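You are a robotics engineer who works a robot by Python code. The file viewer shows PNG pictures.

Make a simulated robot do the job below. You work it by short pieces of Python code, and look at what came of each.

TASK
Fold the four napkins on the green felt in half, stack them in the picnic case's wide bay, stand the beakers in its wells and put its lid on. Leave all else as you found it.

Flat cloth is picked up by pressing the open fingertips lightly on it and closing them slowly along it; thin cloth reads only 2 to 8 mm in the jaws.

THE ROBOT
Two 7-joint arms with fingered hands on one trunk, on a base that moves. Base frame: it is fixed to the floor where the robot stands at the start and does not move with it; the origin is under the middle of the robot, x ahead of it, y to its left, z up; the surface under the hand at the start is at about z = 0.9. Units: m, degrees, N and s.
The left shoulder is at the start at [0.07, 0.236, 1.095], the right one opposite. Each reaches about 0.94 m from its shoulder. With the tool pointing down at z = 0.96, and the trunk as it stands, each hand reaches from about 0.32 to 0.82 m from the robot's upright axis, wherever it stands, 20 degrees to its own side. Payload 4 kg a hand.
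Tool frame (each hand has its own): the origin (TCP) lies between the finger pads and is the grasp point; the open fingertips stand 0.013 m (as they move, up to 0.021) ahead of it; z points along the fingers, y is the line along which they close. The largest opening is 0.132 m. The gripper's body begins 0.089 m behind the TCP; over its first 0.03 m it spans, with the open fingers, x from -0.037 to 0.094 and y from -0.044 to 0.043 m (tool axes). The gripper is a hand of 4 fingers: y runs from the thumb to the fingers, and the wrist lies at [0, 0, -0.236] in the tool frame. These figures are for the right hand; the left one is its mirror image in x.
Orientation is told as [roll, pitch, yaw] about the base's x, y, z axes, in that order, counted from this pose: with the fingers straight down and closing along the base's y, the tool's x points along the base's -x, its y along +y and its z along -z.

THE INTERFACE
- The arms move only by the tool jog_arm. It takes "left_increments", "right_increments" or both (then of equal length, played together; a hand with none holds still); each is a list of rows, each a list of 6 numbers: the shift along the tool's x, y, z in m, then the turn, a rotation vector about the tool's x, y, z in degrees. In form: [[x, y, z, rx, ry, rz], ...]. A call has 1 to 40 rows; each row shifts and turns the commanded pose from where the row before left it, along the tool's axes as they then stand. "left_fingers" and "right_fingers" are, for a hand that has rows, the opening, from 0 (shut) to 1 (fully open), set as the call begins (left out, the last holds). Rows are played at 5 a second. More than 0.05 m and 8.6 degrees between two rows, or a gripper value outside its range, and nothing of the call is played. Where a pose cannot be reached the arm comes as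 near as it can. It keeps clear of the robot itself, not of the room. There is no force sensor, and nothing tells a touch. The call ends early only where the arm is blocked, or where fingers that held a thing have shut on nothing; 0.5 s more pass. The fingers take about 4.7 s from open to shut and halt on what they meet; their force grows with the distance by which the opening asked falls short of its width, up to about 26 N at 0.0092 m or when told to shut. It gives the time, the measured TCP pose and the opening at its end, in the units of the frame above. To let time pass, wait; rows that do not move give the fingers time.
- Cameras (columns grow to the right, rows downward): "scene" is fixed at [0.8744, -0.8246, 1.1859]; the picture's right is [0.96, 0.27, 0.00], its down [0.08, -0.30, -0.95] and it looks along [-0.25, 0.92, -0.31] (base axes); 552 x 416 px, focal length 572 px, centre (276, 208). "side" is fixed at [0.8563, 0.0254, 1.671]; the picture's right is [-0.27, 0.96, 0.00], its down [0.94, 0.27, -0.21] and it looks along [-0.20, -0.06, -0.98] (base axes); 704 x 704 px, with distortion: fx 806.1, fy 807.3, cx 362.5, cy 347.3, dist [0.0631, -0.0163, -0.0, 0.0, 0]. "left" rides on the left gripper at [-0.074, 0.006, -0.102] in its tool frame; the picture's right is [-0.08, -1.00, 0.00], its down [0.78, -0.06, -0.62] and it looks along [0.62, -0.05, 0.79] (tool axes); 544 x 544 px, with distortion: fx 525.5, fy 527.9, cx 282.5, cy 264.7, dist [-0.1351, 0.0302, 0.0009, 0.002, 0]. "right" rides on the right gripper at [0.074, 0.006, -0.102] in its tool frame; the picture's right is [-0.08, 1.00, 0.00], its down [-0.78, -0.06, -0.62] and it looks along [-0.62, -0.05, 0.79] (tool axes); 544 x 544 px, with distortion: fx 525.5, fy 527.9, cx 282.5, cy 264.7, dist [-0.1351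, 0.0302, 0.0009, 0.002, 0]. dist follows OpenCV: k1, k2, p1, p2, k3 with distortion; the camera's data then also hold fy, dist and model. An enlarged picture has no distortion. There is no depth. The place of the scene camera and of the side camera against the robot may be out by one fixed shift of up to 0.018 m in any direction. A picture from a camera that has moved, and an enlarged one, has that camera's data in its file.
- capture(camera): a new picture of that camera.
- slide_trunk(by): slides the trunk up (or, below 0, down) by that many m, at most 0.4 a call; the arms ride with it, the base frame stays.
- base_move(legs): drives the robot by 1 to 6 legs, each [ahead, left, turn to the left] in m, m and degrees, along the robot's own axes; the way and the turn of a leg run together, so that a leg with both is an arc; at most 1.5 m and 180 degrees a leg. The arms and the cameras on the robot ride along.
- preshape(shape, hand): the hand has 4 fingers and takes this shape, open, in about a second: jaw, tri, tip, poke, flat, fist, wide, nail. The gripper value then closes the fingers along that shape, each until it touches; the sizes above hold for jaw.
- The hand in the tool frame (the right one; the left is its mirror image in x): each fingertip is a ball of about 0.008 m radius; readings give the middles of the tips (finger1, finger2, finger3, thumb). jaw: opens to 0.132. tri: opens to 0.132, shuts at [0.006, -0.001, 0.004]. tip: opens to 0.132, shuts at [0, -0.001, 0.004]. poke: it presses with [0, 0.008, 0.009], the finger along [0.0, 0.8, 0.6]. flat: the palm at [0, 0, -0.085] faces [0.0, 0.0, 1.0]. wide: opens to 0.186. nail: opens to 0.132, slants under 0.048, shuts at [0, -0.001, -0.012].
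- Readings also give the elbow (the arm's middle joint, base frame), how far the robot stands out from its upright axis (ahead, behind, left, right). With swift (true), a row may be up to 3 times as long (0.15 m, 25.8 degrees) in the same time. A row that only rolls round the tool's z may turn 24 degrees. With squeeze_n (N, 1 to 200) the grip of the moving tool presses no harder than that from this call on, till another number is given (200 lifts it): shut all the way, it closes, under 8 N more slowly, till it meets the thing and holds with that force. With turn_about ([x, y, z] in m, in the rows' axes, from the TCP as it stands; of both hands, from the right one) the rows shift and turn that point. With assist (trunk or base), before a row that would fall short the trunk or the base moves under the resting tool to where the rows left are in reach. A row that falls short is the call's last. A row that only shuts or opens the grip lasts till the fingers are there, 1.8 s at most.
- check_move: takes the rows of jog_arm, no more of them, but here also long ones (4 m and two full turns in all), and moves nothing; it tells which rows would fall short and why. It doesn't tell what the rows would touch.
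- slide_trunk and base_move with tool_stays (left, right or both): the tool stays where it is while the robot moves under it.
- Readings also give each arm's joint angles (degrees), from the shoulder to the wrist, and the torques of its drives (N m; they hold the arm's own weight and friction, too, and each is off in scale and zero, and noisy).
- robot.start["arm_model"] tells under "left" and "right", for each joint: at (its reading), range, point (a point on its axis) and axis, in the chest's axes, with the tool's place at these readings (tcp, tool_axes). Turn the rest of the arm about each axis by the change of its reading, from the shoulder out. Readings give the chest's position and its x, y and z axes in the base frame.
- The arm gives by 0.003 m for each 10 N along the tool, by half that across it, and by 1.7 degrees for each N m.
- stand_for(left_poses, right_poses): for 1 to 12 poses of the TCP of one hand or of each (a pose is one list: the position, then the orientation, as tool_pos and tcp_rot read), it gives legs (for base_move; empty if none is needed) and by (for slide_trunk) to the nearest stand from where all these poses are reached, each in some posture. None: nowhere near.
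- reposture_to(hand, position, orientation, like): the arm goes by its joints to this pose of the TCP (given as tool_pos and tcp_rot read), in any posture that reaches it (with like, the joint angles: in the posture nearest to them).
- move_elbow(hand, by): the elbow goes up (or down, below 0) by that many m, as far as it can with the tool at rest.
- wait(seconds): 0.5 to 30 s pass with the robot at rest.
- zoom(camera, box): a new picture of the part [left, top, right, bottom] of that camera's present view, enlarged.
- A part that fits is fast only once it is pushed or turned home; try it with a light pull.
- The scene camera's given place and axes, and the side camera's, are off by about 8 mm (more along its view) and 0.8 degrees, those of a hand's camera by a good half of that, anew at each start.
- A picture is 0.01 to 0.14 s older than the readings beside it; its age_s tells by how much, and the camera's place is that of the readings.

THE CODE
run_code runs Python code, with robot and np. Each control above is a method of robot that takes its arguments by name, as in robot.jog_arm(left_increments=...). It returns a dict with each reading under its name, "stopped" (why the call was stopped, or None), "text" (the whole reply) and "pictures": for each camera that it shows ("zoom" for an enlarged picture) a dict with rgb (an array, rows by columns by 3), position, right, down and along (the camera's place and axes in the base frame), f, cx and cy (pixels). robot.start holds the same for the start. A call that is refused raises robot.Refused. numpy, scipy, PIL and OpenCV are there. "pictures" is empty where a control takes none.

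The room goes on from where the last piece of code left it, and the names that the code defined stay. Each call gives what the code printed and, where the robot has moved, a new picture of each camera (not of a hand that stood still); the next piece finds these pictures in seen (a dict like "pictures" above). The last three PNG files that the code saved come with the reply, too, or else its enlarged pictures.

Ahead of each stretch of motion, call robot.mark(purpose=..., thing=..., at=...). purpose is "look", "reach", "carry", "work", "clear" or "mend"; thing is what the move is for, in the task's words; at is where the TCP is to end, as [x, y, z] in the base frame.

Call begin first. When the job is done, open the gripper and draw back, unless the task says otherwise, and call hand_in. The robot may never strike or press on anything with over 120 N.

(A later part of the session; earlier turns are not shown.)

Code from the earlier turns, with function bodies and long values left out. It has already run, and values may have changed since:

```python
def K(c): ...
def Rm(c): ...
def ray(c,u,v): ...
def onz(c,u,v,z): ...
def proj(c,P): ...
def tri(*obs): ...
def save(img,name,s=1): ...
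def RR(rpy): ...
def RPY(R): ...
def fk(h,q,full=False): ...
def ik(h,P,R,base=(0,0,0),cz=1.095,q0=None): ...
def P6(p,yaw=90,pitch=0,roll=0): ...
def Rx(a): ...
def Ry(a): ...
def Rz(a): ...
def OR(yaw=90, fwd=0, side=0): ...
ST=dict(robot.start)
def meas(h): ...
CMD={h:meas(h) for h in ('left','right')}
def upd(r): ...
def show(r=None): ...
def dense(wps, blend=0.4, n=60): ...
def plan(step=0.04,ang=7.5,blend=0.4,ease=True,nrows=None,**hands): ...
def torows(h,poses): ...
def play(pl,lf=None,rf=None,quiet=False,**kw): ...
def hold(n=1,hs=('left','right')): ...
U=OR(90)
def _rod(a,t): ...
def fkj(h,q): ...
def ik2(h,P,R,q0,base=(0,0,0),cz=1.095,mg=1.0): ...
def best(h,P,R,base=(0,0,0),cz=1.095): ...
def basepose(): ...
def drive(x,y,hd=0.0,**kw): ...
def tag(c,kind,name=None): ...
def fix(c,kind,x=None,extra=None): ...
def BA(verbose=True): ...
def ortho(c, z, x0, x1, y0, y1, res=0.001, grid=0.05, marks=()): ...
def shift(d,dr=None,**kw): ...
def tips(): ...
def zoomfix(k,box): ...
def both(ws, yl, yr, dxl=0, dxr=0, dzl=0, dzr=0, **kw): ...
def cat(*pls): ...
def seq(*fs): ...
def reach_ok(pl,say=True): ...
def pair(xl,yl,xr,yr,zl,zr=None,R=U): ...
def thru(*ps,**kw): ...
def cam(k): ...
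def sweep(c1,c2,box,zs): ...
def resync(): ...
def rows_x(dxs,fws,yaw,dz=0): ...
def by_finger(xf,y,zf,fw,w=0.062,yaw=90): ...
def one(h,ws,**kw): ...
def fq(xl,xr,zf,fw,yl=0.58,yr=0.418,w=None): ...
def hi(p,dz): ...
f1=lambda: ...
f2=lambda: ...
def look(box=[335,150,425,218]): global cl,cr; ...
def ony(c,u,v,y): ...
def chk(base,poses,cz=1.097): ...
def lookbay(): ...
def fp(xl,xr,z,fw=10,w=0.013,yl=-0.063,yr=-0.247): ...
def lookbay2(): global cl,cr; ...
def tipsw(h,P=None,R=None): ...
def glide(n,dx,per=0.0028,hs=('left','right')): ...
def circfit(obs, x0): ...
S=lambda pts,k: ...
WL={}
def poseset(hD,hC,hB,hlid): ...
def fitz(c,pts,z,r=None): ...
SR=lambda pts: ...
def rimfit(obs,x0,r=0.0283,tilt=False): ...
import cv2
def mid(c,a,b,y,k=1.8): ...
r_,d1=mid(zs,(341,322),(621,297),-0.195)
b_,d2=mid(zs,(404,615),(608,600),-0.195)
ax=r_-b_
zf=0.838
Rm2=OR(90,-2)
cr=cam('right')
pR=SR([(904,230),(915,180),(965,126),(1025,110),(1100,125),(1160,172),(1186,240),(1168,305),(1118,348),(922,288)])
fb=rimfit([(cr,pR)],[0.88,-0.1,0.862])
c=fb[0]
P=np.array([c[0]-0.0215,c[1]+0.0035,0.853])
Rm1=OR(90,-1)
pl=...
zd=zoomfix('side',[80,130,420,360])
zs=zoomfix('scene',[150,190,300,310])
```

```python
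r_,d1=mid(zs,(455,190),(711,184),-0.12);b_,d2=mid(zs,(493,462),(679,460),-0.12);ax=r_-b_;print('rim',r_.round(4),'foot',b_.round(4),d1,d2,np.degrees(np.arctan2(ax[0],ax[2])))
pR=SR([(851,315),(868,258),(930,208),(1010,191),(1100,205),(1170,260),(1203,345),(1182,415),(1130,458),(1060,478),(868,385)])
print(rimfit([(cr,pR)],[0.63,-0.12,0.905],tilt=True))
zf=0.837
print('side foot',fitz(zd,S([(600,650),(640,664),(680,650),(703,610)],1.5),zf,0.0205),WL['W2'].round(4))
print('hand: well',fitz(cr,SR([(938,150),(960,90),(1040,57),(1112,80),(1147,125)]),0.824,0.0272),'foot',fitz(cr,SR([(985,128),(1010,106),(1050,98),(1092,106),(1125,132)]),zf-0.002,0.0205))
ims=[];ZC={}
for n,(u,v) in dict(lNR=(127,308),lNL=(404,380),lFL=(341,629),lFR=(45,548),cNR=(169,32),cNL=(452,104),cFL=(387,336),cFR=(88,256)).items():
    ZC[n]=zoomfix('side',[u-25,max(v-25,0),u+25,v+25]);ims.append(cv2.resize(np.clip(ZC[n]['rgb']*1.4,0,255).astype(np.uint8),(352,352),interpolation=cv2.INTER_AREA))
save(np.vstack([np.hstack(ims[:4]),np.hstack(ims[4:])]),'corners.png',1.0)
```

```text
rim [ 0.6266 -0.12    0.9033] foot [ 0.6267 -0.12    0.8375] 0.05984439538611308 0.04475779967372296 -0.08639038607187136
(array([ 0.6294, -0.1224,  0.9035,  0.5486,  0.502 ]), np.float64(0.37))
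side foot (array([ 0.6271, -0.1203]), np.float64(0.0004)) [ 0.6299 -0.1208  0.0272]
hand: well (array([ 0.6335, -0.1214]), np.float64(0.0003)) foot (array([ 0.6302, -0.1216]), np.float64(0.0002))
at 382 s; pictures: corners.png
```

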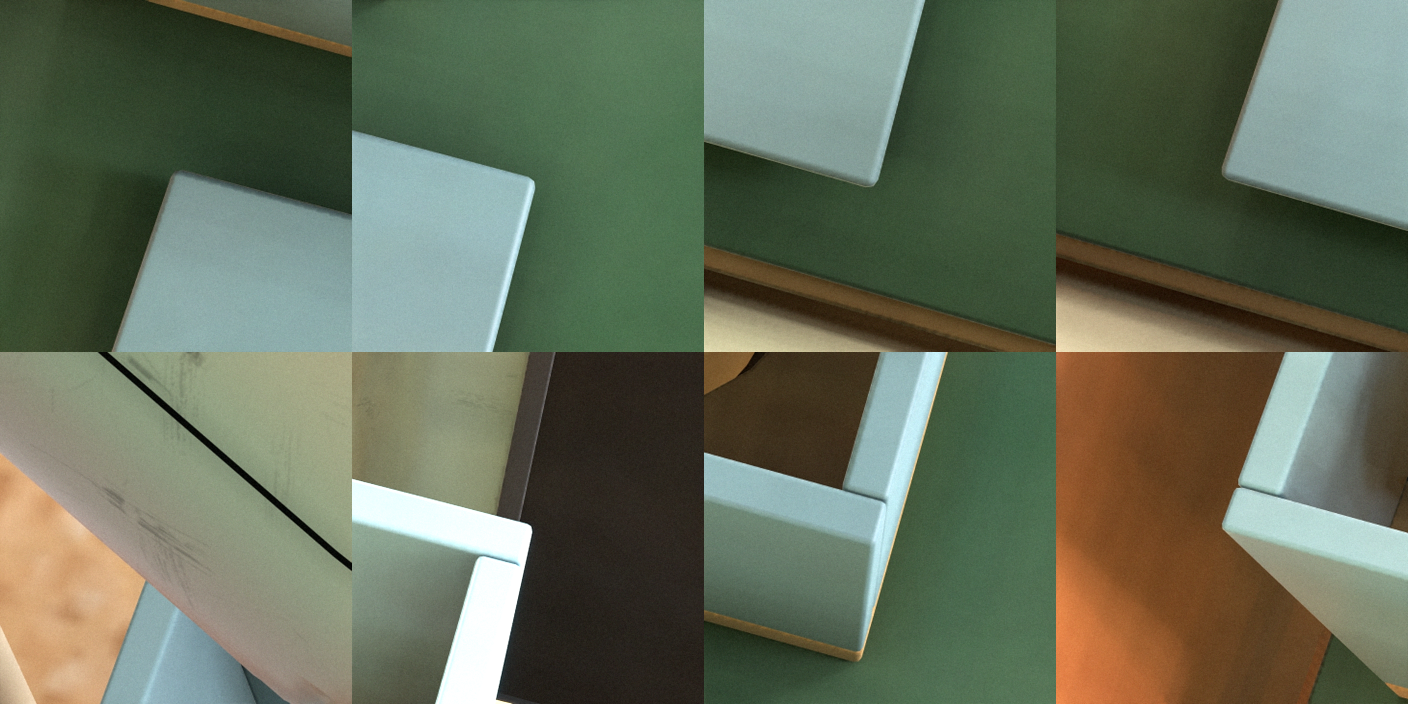

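```python
play(one('right',[([0.613,-0.1183,0.886],Rm2),([0.613,-0.1183,0.847],Rm2)],step=0.01))
pix=dict(lNR=(174,170),lNL=(184,179),lFL=(172,188),lFR=(165,178),cNL=(181,172),cFL=(170,193),cFR=(165,175))
for zl_,zc_ in ((0.7965,0.868),(0.7965,0.866)):
    Q={n:onz(ZC[n],2*u,2*v,zl_ if n[0]=='l' else zc_) for n,(u,v) in pix.items()}
    for n in Q: print(n,Q[n].round(4))
    L_=lambda a,b:np.linalg.norm(Q[a]-Q[b]).round(4)
    An=lambda a,b,o:round(float((np.degrees(np.arctan2(*(Q[b]-Q[a])[1::-1]))-o+180)%360-180),2)
    print('lid',L_('lNR','lNL'),L_('lFR','lFL'),L_('lNR','lFR'),L_('lNL','lFL'),An('lNR','lNL',90),An('lFR','lFL',90),An('lNR','lFR',0),An('lNL','lFL',0),(sum(Q[k] for k in Q if k[0]=='l')/4).round(4))
    print('case',L_('cFR','cFL'),L_('cNL','cFL'),An('cFR','cFL',90),An('cNL','cFL',0),((Q['cNL']+Q['cFR'])/2).round(4))
look([150,190,300,310])
```

```text
left [0.579  0.1995 0.9611] [-0.3  0.  89.9] w 0.0224 err [-1.  -0.5  1.1] 0.3 q [141.0, 38.8, -113.6, 131.5, -71.7, 35.2, 0.2] tq [11.2, -1.8, 7.91, -5.86]
right [ 0.6131 -0.119   0.8484] [ 2.  -0.2 89.8] w 0.0 err [ 0.1 -0.7  1.4] 0.3 q [126.1, 33.4, -121.8, 125.7, -64.3, 20.0, -1.7] tq [15.78, -2.19, 7.21, -2.04]
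t 383.9 base [0.1918, 0.0362, -0.3] chest [0.1951, 0.035, 1.0993] stopped None
lNR [ 0.7059 -0.2857  0.7965]
lNL [0.6993 0.0328 0.7965]
lFL [0.9661 0.0383 0.7965]
lFR [ 0.9726 -0.2801  0.7965]
cNL [0.4077 0.0006 0.868 ]
cFL [0.6759 0.0025 0.868 ]
cFR [ 0.6783 -0.3173  0.868 ]
lid 0.3186 0.3184 0.2667 0.2668 1.19 1.17 1.22 1.18 [ 0.836  -0.1237  0.7965]
case 0.3198 0.2682 0.43 0.4 [ 0.543  -0.1584  0.868 ]
lNR [ 0.7059 -0.2857  0.7965]
lNL [0.6993 0.0328 0.7965]
lFL [0.9661 0.0383 0.7965]
lFR [ 0.9726 -0.2801  0.7965]
cNL [0.4066 0.0005 0.866 ]
cFL [0.6755 0.0024 0.866 ]
cFR [ 0.6779 -0.3182  0.866 ]
lid 0.3186 0.3184 0.2667 0.2668 1.19 1.17 1.22 1.18 [ 0.836  -0.1237  0.7965]
case 0.3206 0.2689 0.43 0.4 [ 0.5422 -0.1588  0.866 ]
at 384 s; pictures: scene, right, side, hands.png, z.png
```

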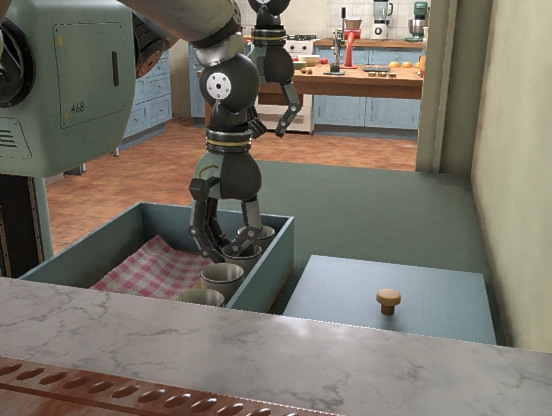

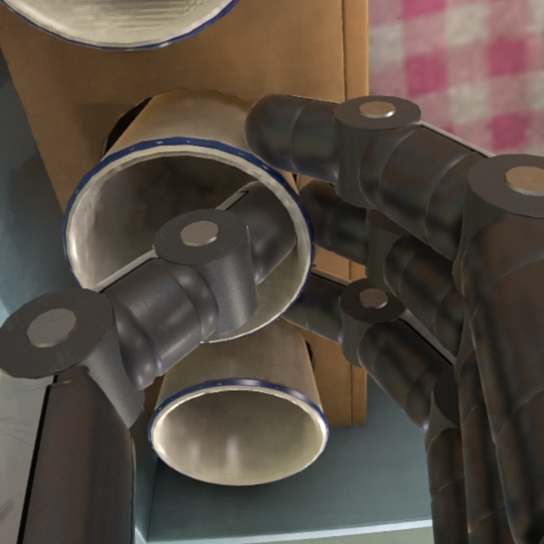

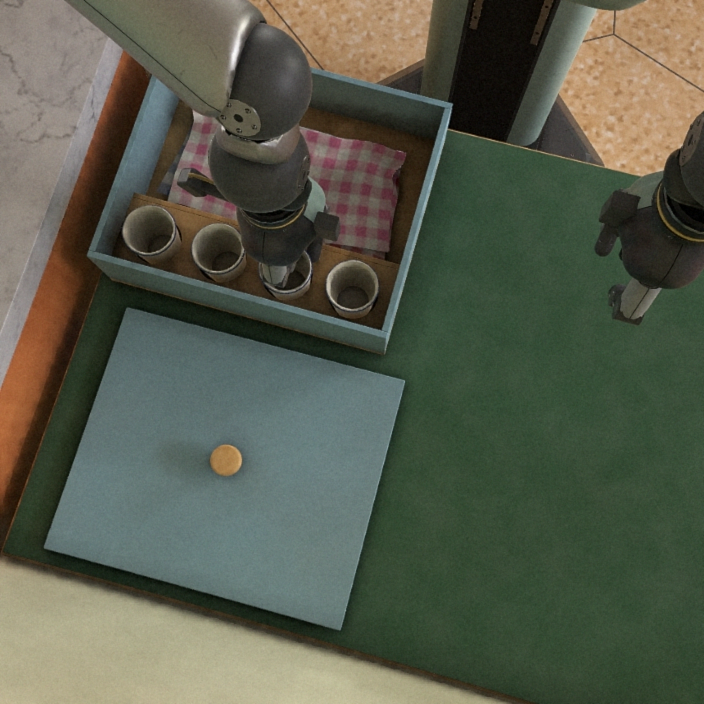

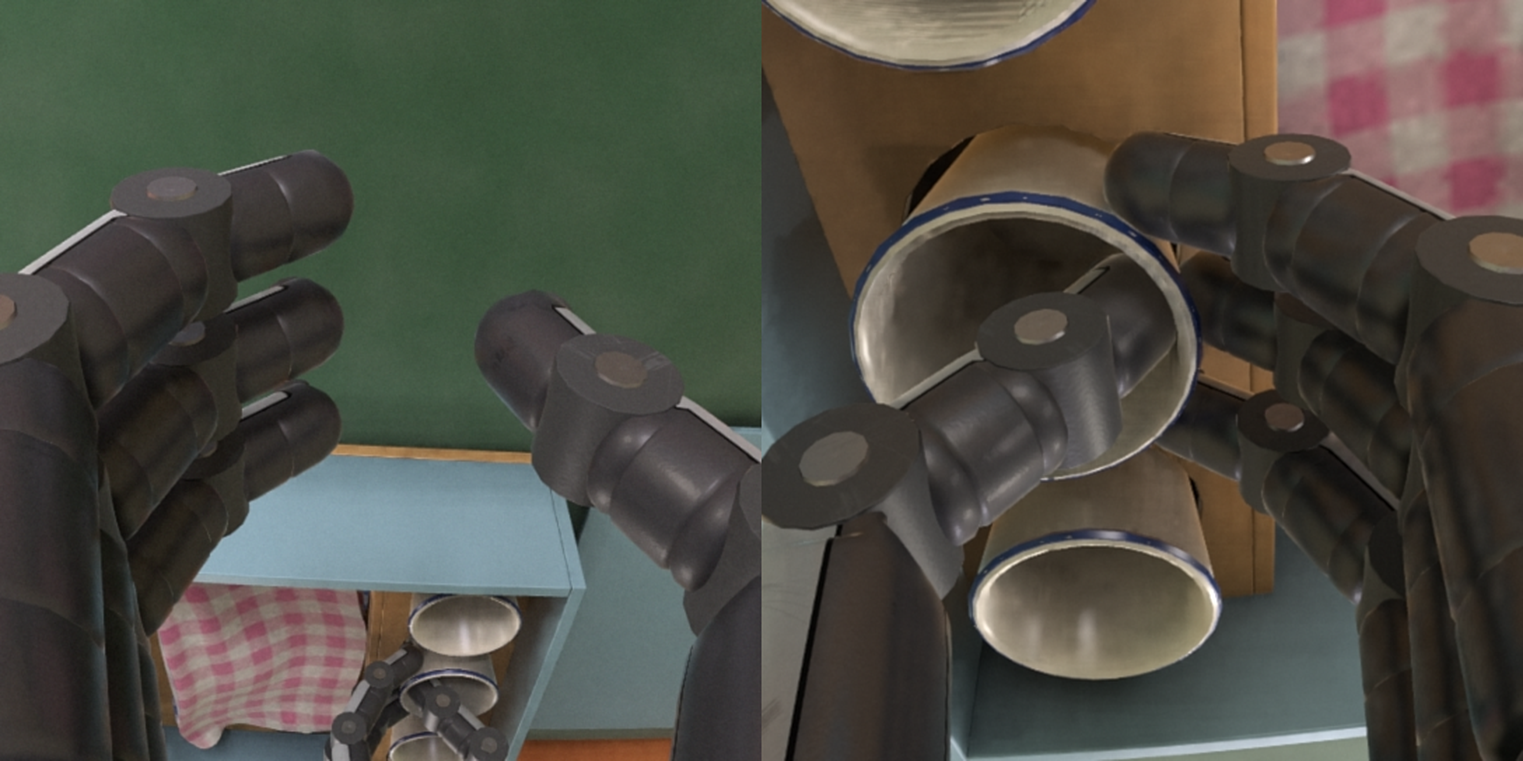

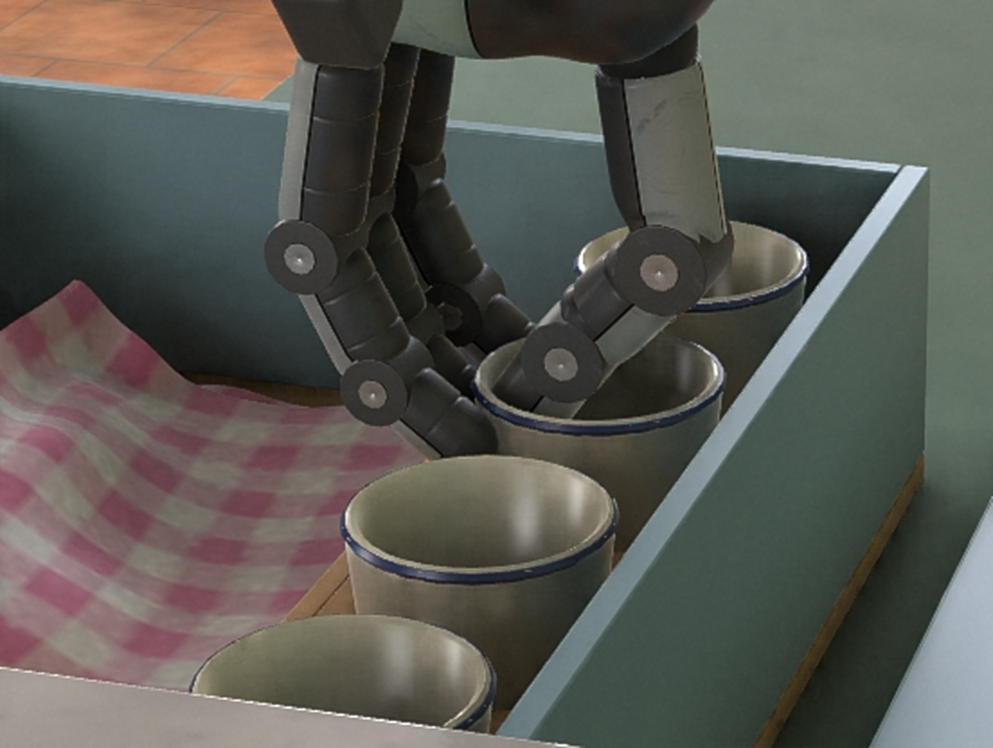

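```python
robot.mark(purpose='clear',thing='beakers',at=[0.613,-0.118,0.895])
play(hold(4,('right',)),rf=0.018/0.132,quiet=True)
play(one('right',[([0.613,-0.1183,0.888],Rm2)],step=0.022),quiet=True)
robot.mark(purpose='reach',thing='lid',at=[0.840,-0.1237,0.8095])
pl=one('right',[([0.628,-0.119,0.908],Rm2),([0.78,-0.123,0.908],Rm2),([0.840,-0.1237,0.875],Rm2),([0.840,-0.1237,0.848],Rm2)],step=0.035,blend=0.5)
print([(round(float(p[0][0]),3),round(float(p[0][1]),3),round(float(p[0][2]),3)) for p in pl['right']])
if reach_ok(pl): play(pl,rf=0.046/0.132)
tips()
look([330,220,450,330])
```

```text
[(0.624, -0.119, 0.9), (0.656, -0.12, 0.907), (0.689, -0.121, 0.908), (0.722, -0.121, 0.908), (0.754, -0.122, 0.906), (0.787, -0.123, 0.9), (0.817, -0.123, 0.887), (0.84, -0.124, 0.864), (0.84, -0.124, 0.848)]
left [0.5787 0.1996 0.9613] [-0.3  0.  89.9] w 0.0224 err [-1.3 -0.4  1.3] 0.3 q [141.2, 38.9, -113.4, 131.6, -71.8, 35.4, 0.2] tq [10.82, -2.05, 7.72, -5.84]
right [ 0.8407 -0.1246  0.8484] [ 2.  -0.1 89.8] w 0.0469 err [ 0.7 -0.9  0.4] 0.2 q [115.1, 11.8, -131.7, 67.2, -66.6, 37.7, -36.3] tq [23.84, -0.43, 6.08, -3.95]
t 389.1 base [0.1918, 0.0362, -0.3] chest [0.1956, 0.0351, 1.0979] stopped None
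left [[0.0186, 0.0052], [0.0192, 0.005], [0.0196, 0.0049], [-0.0209, 0.003]]
right [[0.0311, 0.0046], [0.0313, 0.0049], [0.031, 0.0047], [-0.0326, 0.0029]]
at 389 s; pictures: scene, right, side, hands.png, z.png
```

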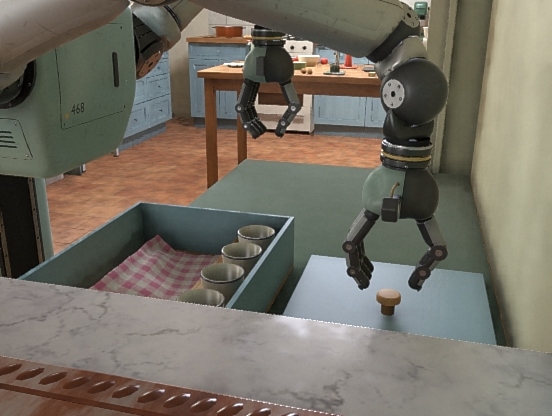

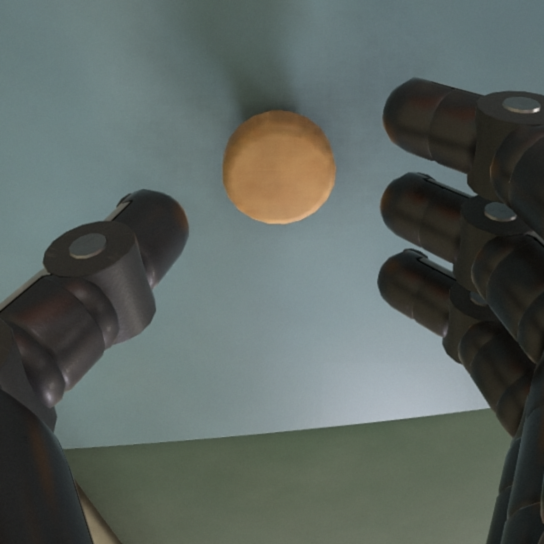

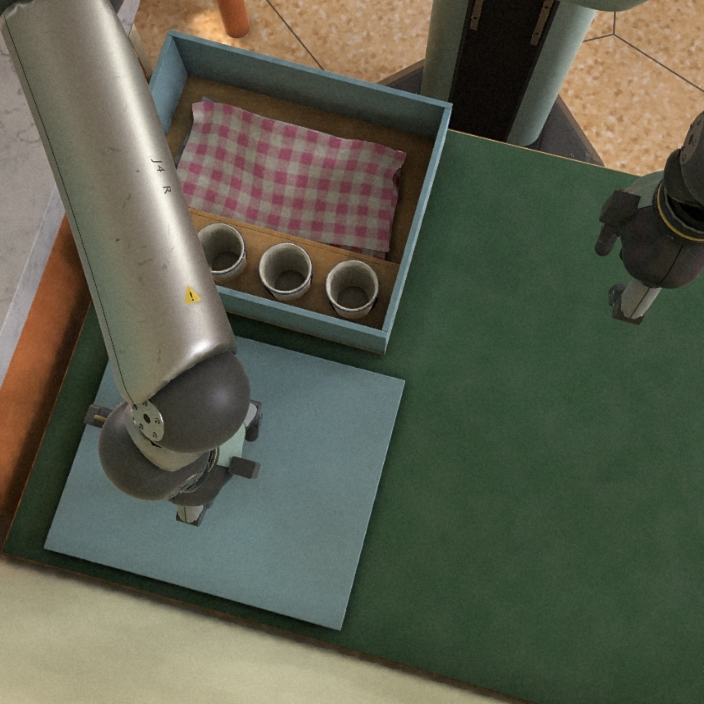

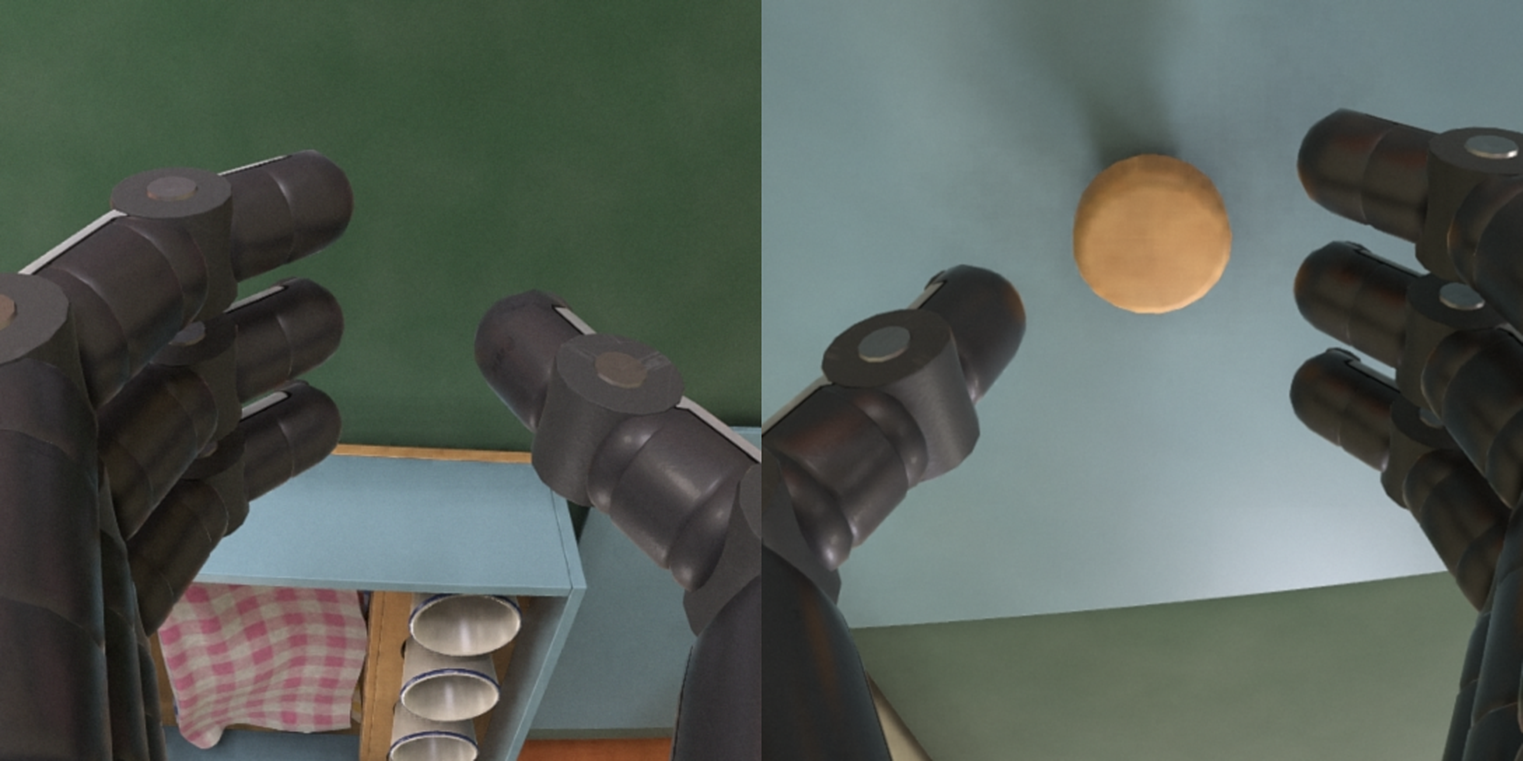

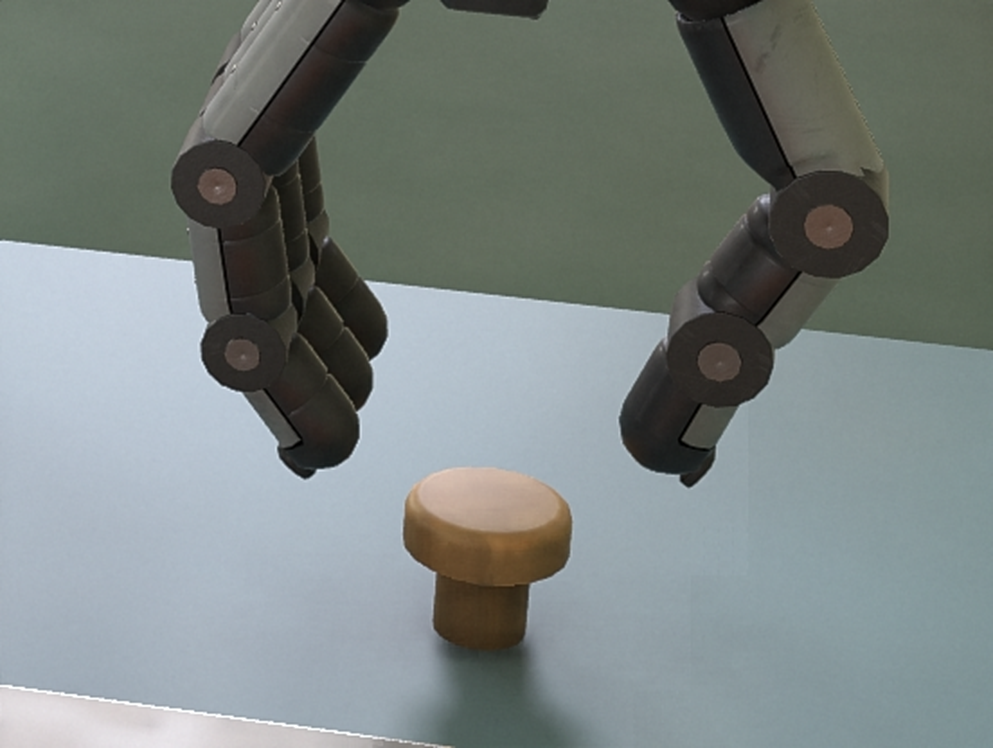

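```python
a=onz(cr,(1073-762)/1.4,233/1.4,0.818);b=onz(cr,(1232-762)/1.4,235/1.4,0.818);t=onz(cr,(1152-762)/1.4,154/1.4,0.8145);f=onz(cr,(1152-762)/1.4,314/1.4,0.822)
print(a,b,t,f,(a[0]+b[0])/2,(t[1]+f[1])/2,f[1]-t[1],a[0]-b[0])
print(np.round(tipsw('right'),4))
zs=zoomfix('scene',[330,220,450,330])
print('scene: middle finger inner',ony(zs,373/1.8,378/1.8,-0.124),'thumb inner',ony(zs,620/1.8,425/1.8,-0.124),'knob',ony(zs,404/1.8,525/1.8,-0.124),ony(zs,571/1.8,535/1.8,-0.124),'thumb low',ony(zs,690/1.8,487/1.8,-0.124),'fing low',ony(zs,305/1.8,478/1.8,-0.147))
zd=zoomfix('side',[150,60,450,360]);save(np.clip(zd['rgb']*1.3,0,255),'side.png',1.5)
z2=zoomfix('left',[90,400,400,544]);save(np.clip(z2['rgb']*1.4,0,255),'l.png',1.8)
```

```text
[ 0.8549 -0.1286  0.818 ] [ 0.8228 -0.1248  0.818 ] [ 0.8376 -0.1422  0.8145] [ 0.8406 -0.11    0.822 ] 0.8388357135395362 -0.12612514400337352 0.03222123467462988 0.032121785652074575
[[ 0.8094 -0.1468  0.8448]
 [ 0.8092 -0.1248  0.8446]
 [ 0.8096 -0.1024  0.8448]
 [ 0.8732 -0.124   0.8444]]
scene: middle finger inner [ 0.8119 -0.124   0.8474] thumb inner [ 0.8588 -0.124   0.8442] knob [ 0.82   -0.124   0.8169] [ 0.8517 -0.124   0.8197] thumb low [ 0.8728 -0.124   0.8332] fing low [ 0.8026 -0.147   0.836 ]
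at 389 s; pictures: side.png, l.png
```

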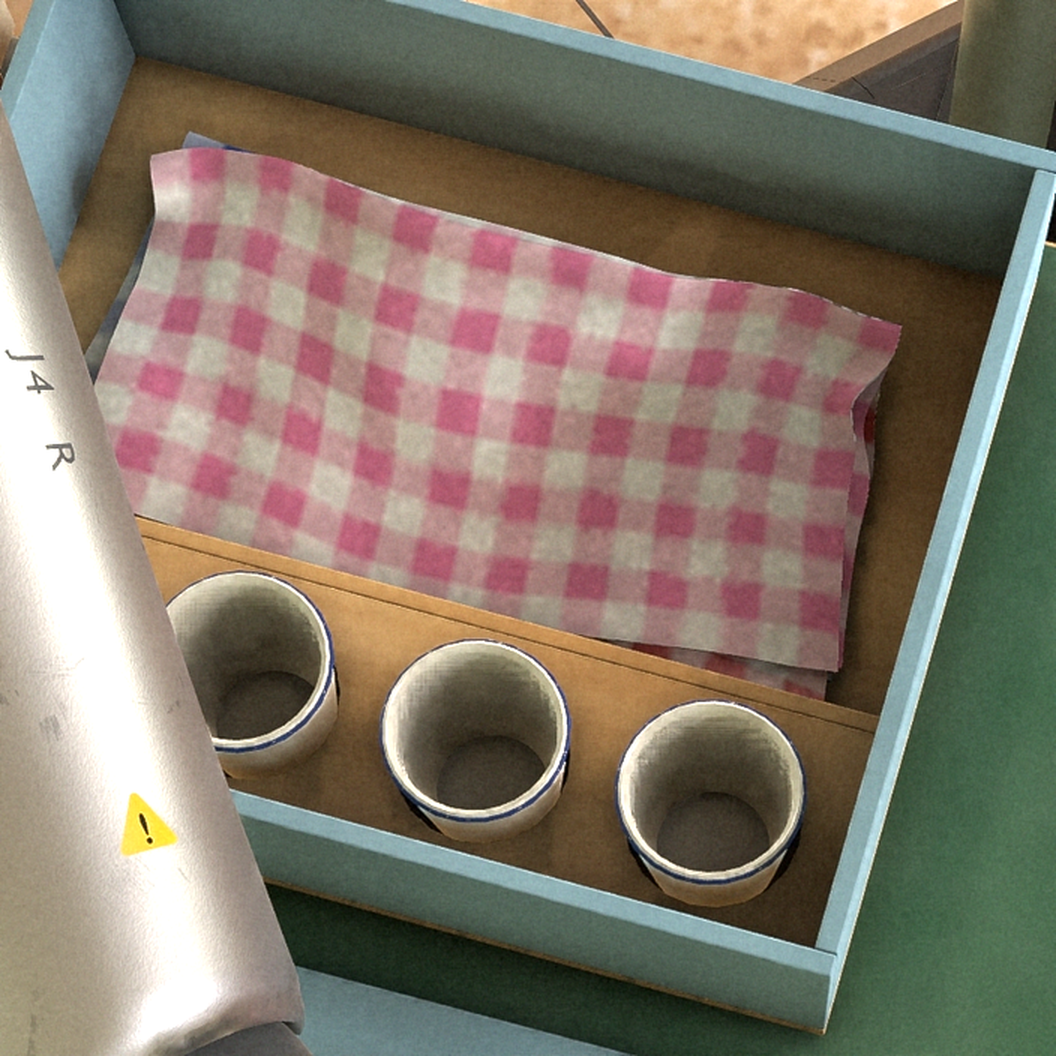

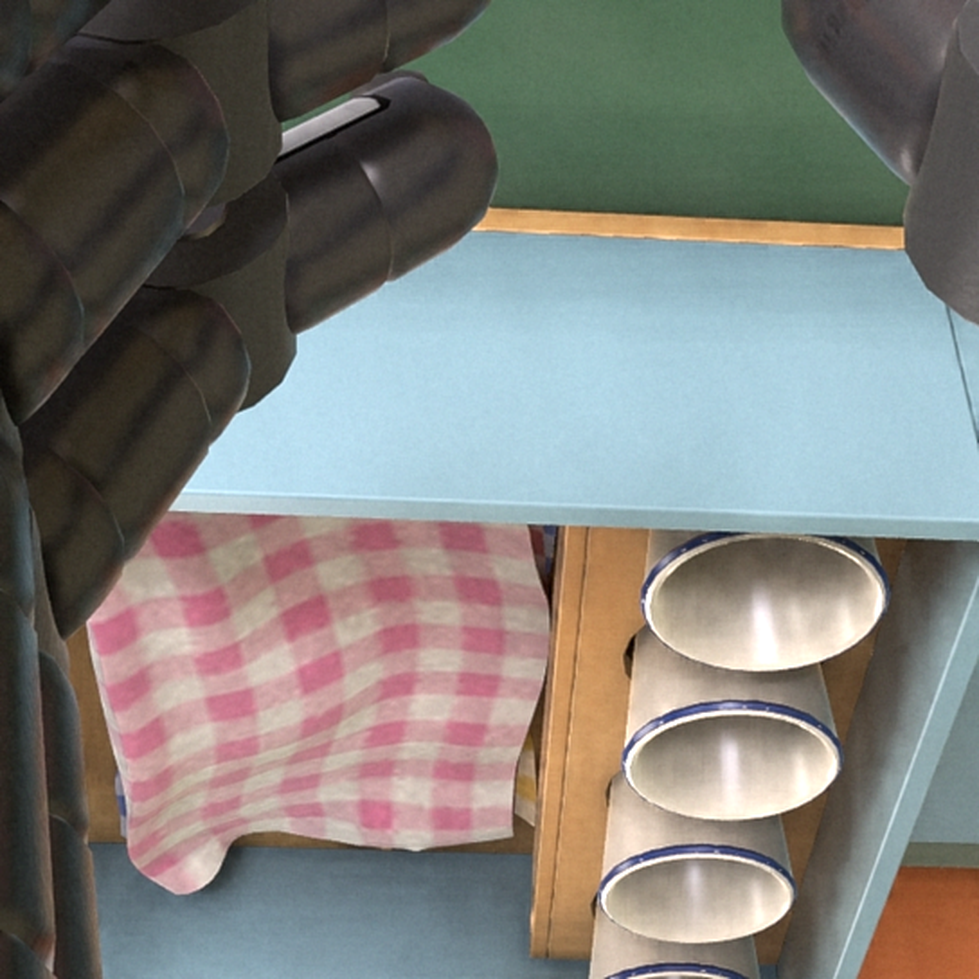

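```python
play(one('right',[([0.8402,-0.1226,0.8112],U)],step=0.014),quiet=True);show()
try:
    play(hold(5,('right',)),rf=0.0,squeeze_n=200)
except RuntimeError as e: print(e)
print(ST['right_fingertips'])
look([330,230,450,340])
```

```text
left [0.5789 0.1998 0.961 ] [-0.2  0.  89.9] w 0.0224 err [-1.1 -0.2  1. ] 0.2 q [141.1, 38.8, -113.5, 131.6, -71.7, 35.3, 0.3] tq [11.29, -1.32, 8.17, -6.04]
right [ 0.8399 -0.1232  0.8118] [ 0.2 -0.1 89.8] w 0.0469 err [-0.3 -0.6  0.6] 0.3 q [110.7, 14.4, -127.8, 69.6, -65.8, 29.9, -34.9] tq [23.91, -0.42, 6.68, -3.64]
t 390.3 base [0.1918, 0.0362, -0.3] chest [0.1959, 0.0353, 1.0987] stopped None
left [0.5793 0.1997 0.9609] [-0.2  0.  89.9] w 0.0224 err [-0.7 -0.3  0.9] 0.2 q [141.1, 38.9, -113.4, 131.7, -71.7, 35.3, 0.3] tq [11.1, -2.15, 7.83, -6.02]
right [ 0.8405 -0.1225  0.8116] [ 0.2 -0.2 89.8] w 0.0096 err [0.3 0.1 0.4] 0.3 q [110.7, 14.3, -127.8, 69.5, -65.9, 29.9, -34.9] tq [26.25, -1.13, 7.67, -4.56]
t 394.3 base [0.1918, 0.0362, -0.3] chest [0.1962, 0.0353, 1.0986] stopped None
[[0.0234, -0.0088, -0.0007], [0.0001, 0.0219, 0.0064], [-0.0225, -0.0051, 0.0007], [-0.0003, -0.0129, 0.0012]]
at 394 s; pictures: scene, right, side, hands.png, z.png
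```

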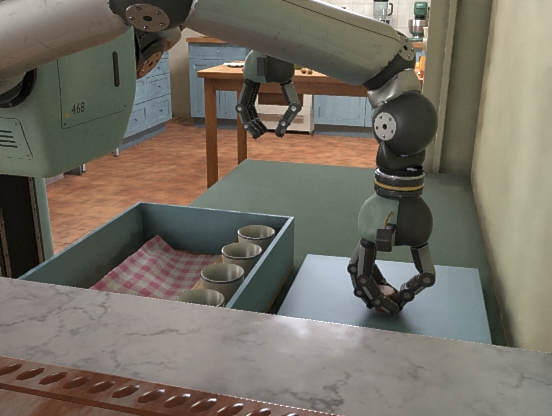

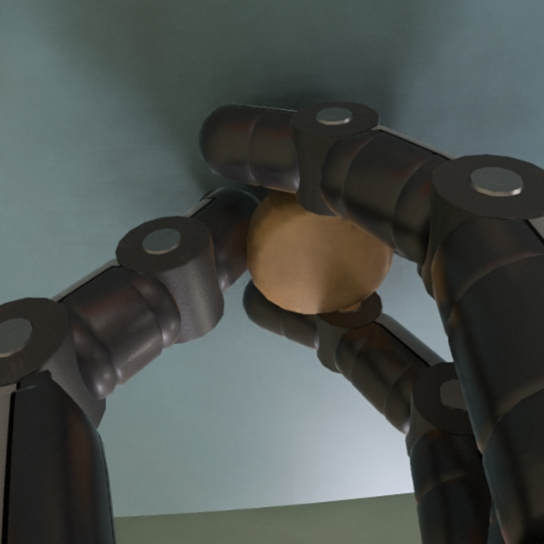

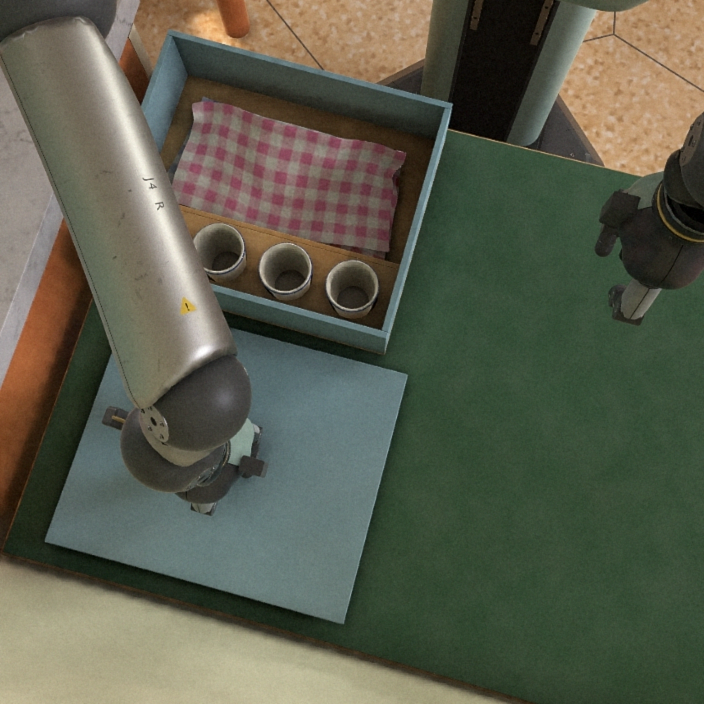

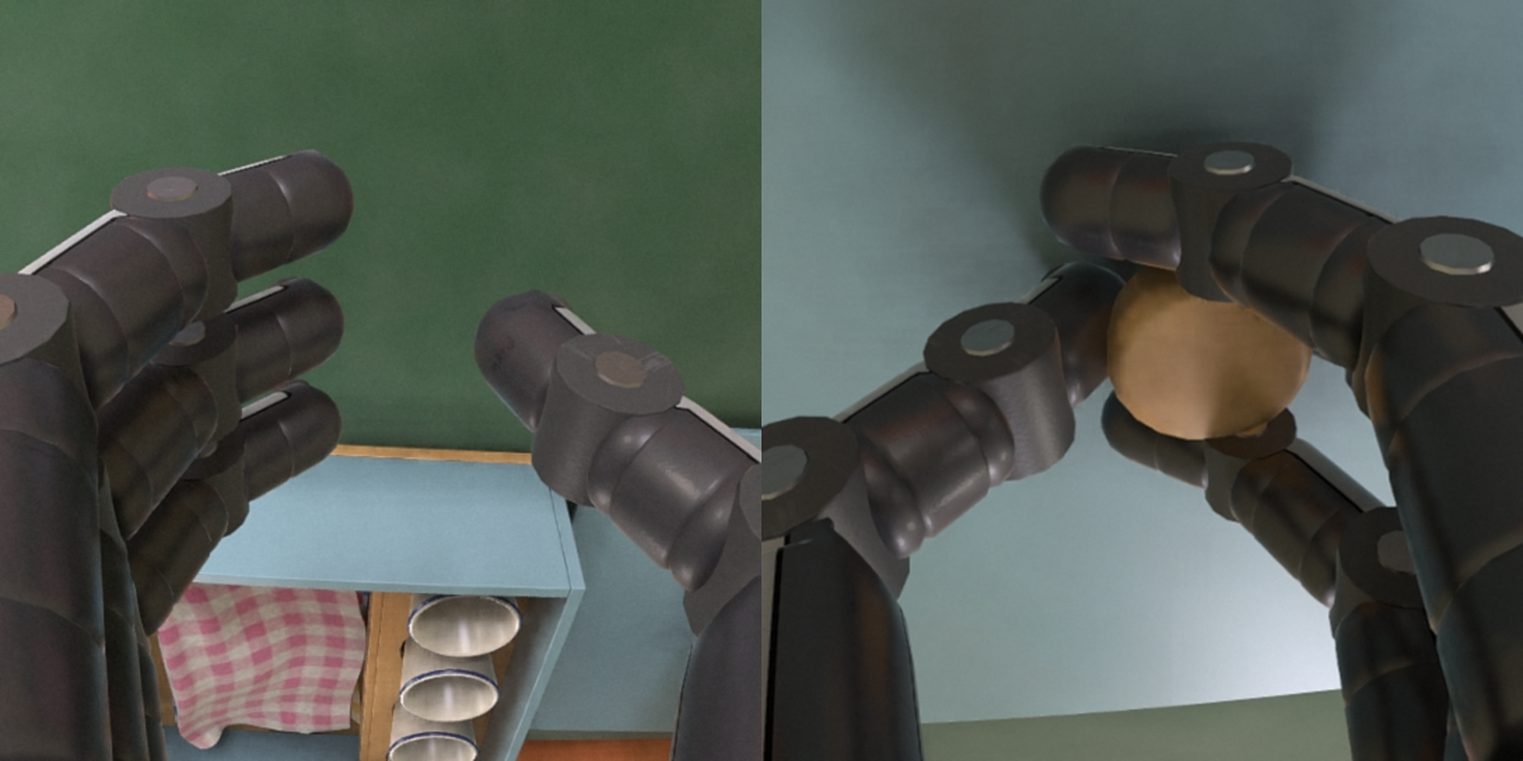

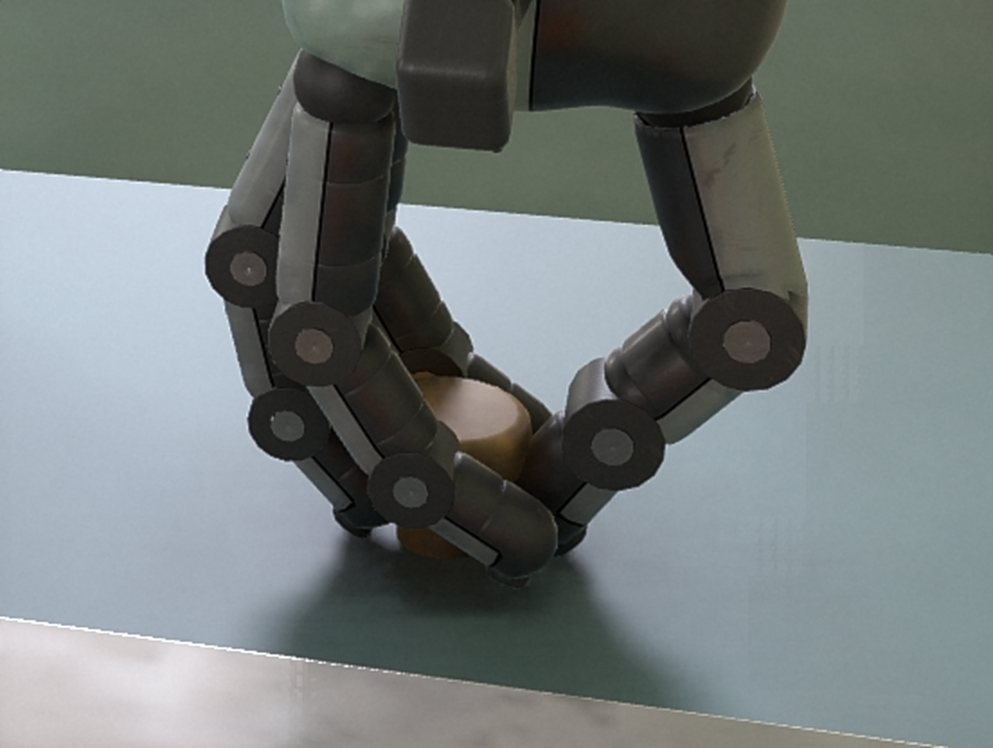

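```python
robot.mark(purpose='carry',thing='lid',at=[0.554,-0.157,0.892])
P=CMD['right'][0]
pl=seq(lambda:one('right',[(P+[0,0,0.012],U)],nrows=3,ease=False),lambda:one('right',[(P+[0,0,0.105],U)],step=0.02))
if reach_ok(pl): play(pl)
print(ST['right_fingertips'])
look([250,150,530,330])
```

```text
left [0.5793 0.1996 0.9609] [-0.2  0.  89.9] w 0.0224 err [-0.7 -0.4  0.9] 0.2 q [141.1, 38.8, -113.5, 131.7, -71.7, 35.3, 0.3] tq [11.34, -2.09, 7.77, -6.02]
right [ 0.8404 -0.1231  0.9167] [ 0.2 -0.1 89.8] w 0.0079 err [ 0.2 -0.5  0.5] 0.3 q [120.2, 12.5, -127.5, 66.5, -74.4, 38.8, -40.2] tq [25.07, -0.35, 6.98, -5.55]
t 397.3 base [0.1918, 0.0362, -0.3] chest [0.1962, 0.0352, 1.0986] stopped None
[[0.0234, -0.0107, -0.0017], [0.0003, 0.0217, 0.0045], [-0.0227, -0.0052, 0.0029], [-0.0003, -0.0129, 0.0012]]
at 397 s; pictures: scene, right, side, hands.png, z.png
```

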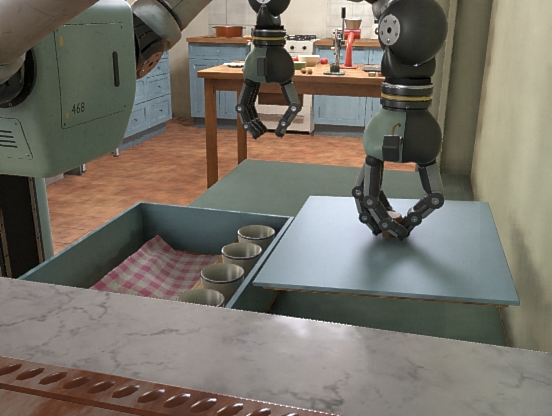

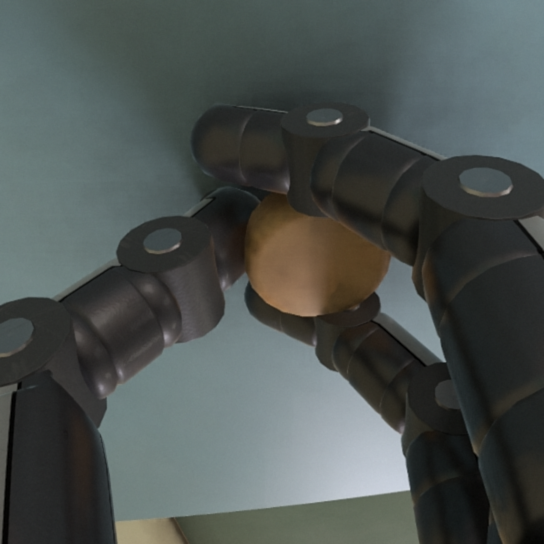

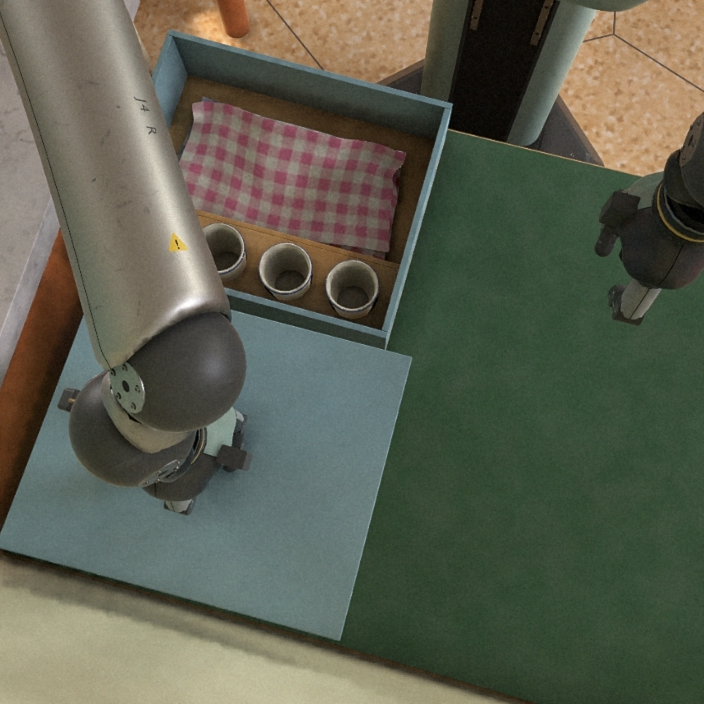

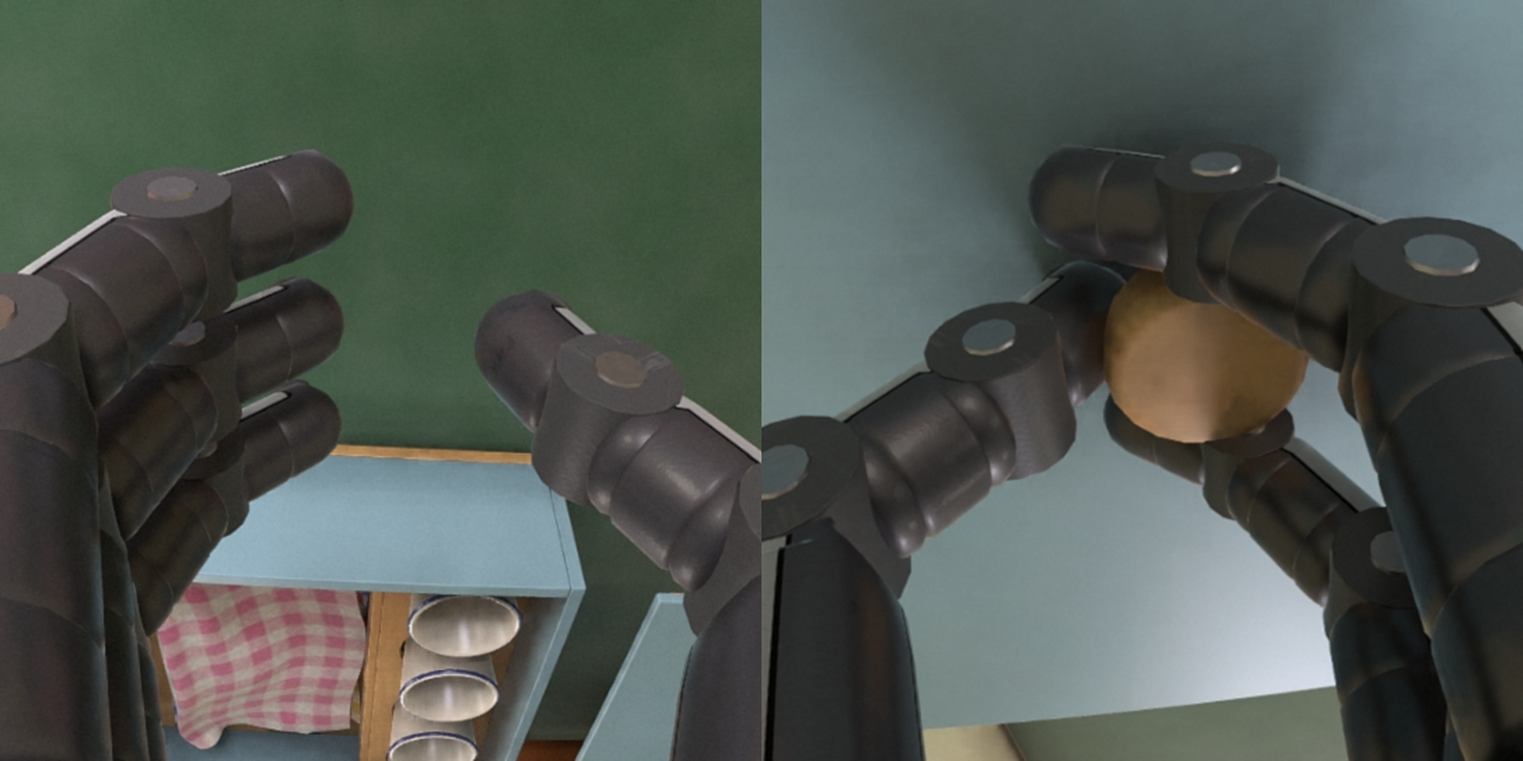

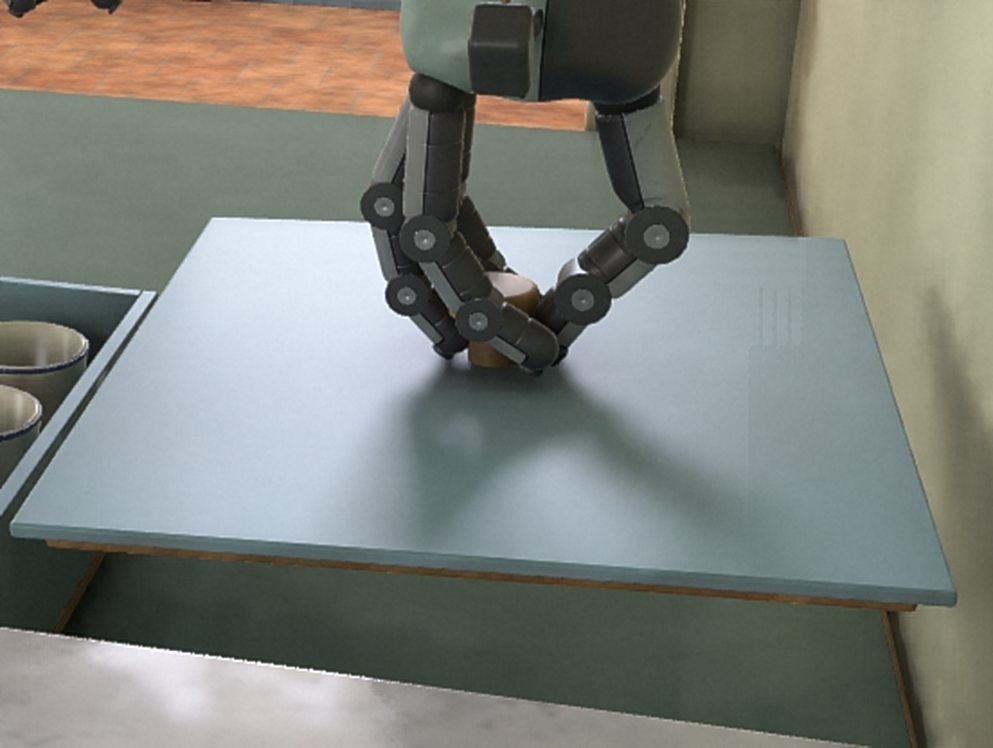

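```python
def tiles(spec,half=20,gain=1.3,name='corners.png',cols=4):
    Z={};ims=[]
    for n,(k,u,v) in spec.items():
        if k=='scene':
            hw=half*552/416;Z[n]=zoomfix(k,[max(u-hw,0),v-half,min(u+hw,552),v+half]);im=Z[n]['rgb'];im=np.pad(im,((0,552-416),(0,0),(0,0)));sc=352/552
        else:
            N=704 if k=='side' else 544
            u=min(max(u,half),N-half);v=min(max(v,half),N-half)
            Z[n]=zoomfix(k,[u-half,v-half,u+half,v+half]);im=Z[n]['rgb'];sc=352/N
        Z[n]['sc']=sc
        t=cv2.resize(np.clip(im*gain,0,255).astype(np.uint8),(352,352),interpolation=cv2.INTER_AREA)
        cv2.putText(t,n,(5,20),cv2.FONT_HERSHEY_SIMPLEX,0.6,(255,255,0),2);ims.append(t)
    while len(ims)%cols: ims.append(np.zeros_like(ims[0]))
    save(np.vstack([np.hstack(ims[i:i+cols]) for i in range(0,len(ims),cols)]),name,1.0)
    for i,n in enumerate(Z): Z[n]['off']=(352*(i%cols),352*(i//cols))
    return Z
def tp(Z,n,u,v): z=Z[n];return (z,(u-z['off'][0])/z['sc'],(v-z['off'][1])/z['sc'])
Z=tiles(dict(sNL=('scene',309,196),sFL=('scene',488,202),sFR=('scene',515,302),sNR=('scene',258,283),dNL=('side',411,357),dFL=('side',341,640),dFR=('side',10,548),lNL=('left',469,424)),half=18)
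```

```text
at 397 s; pictures: corners.png
```

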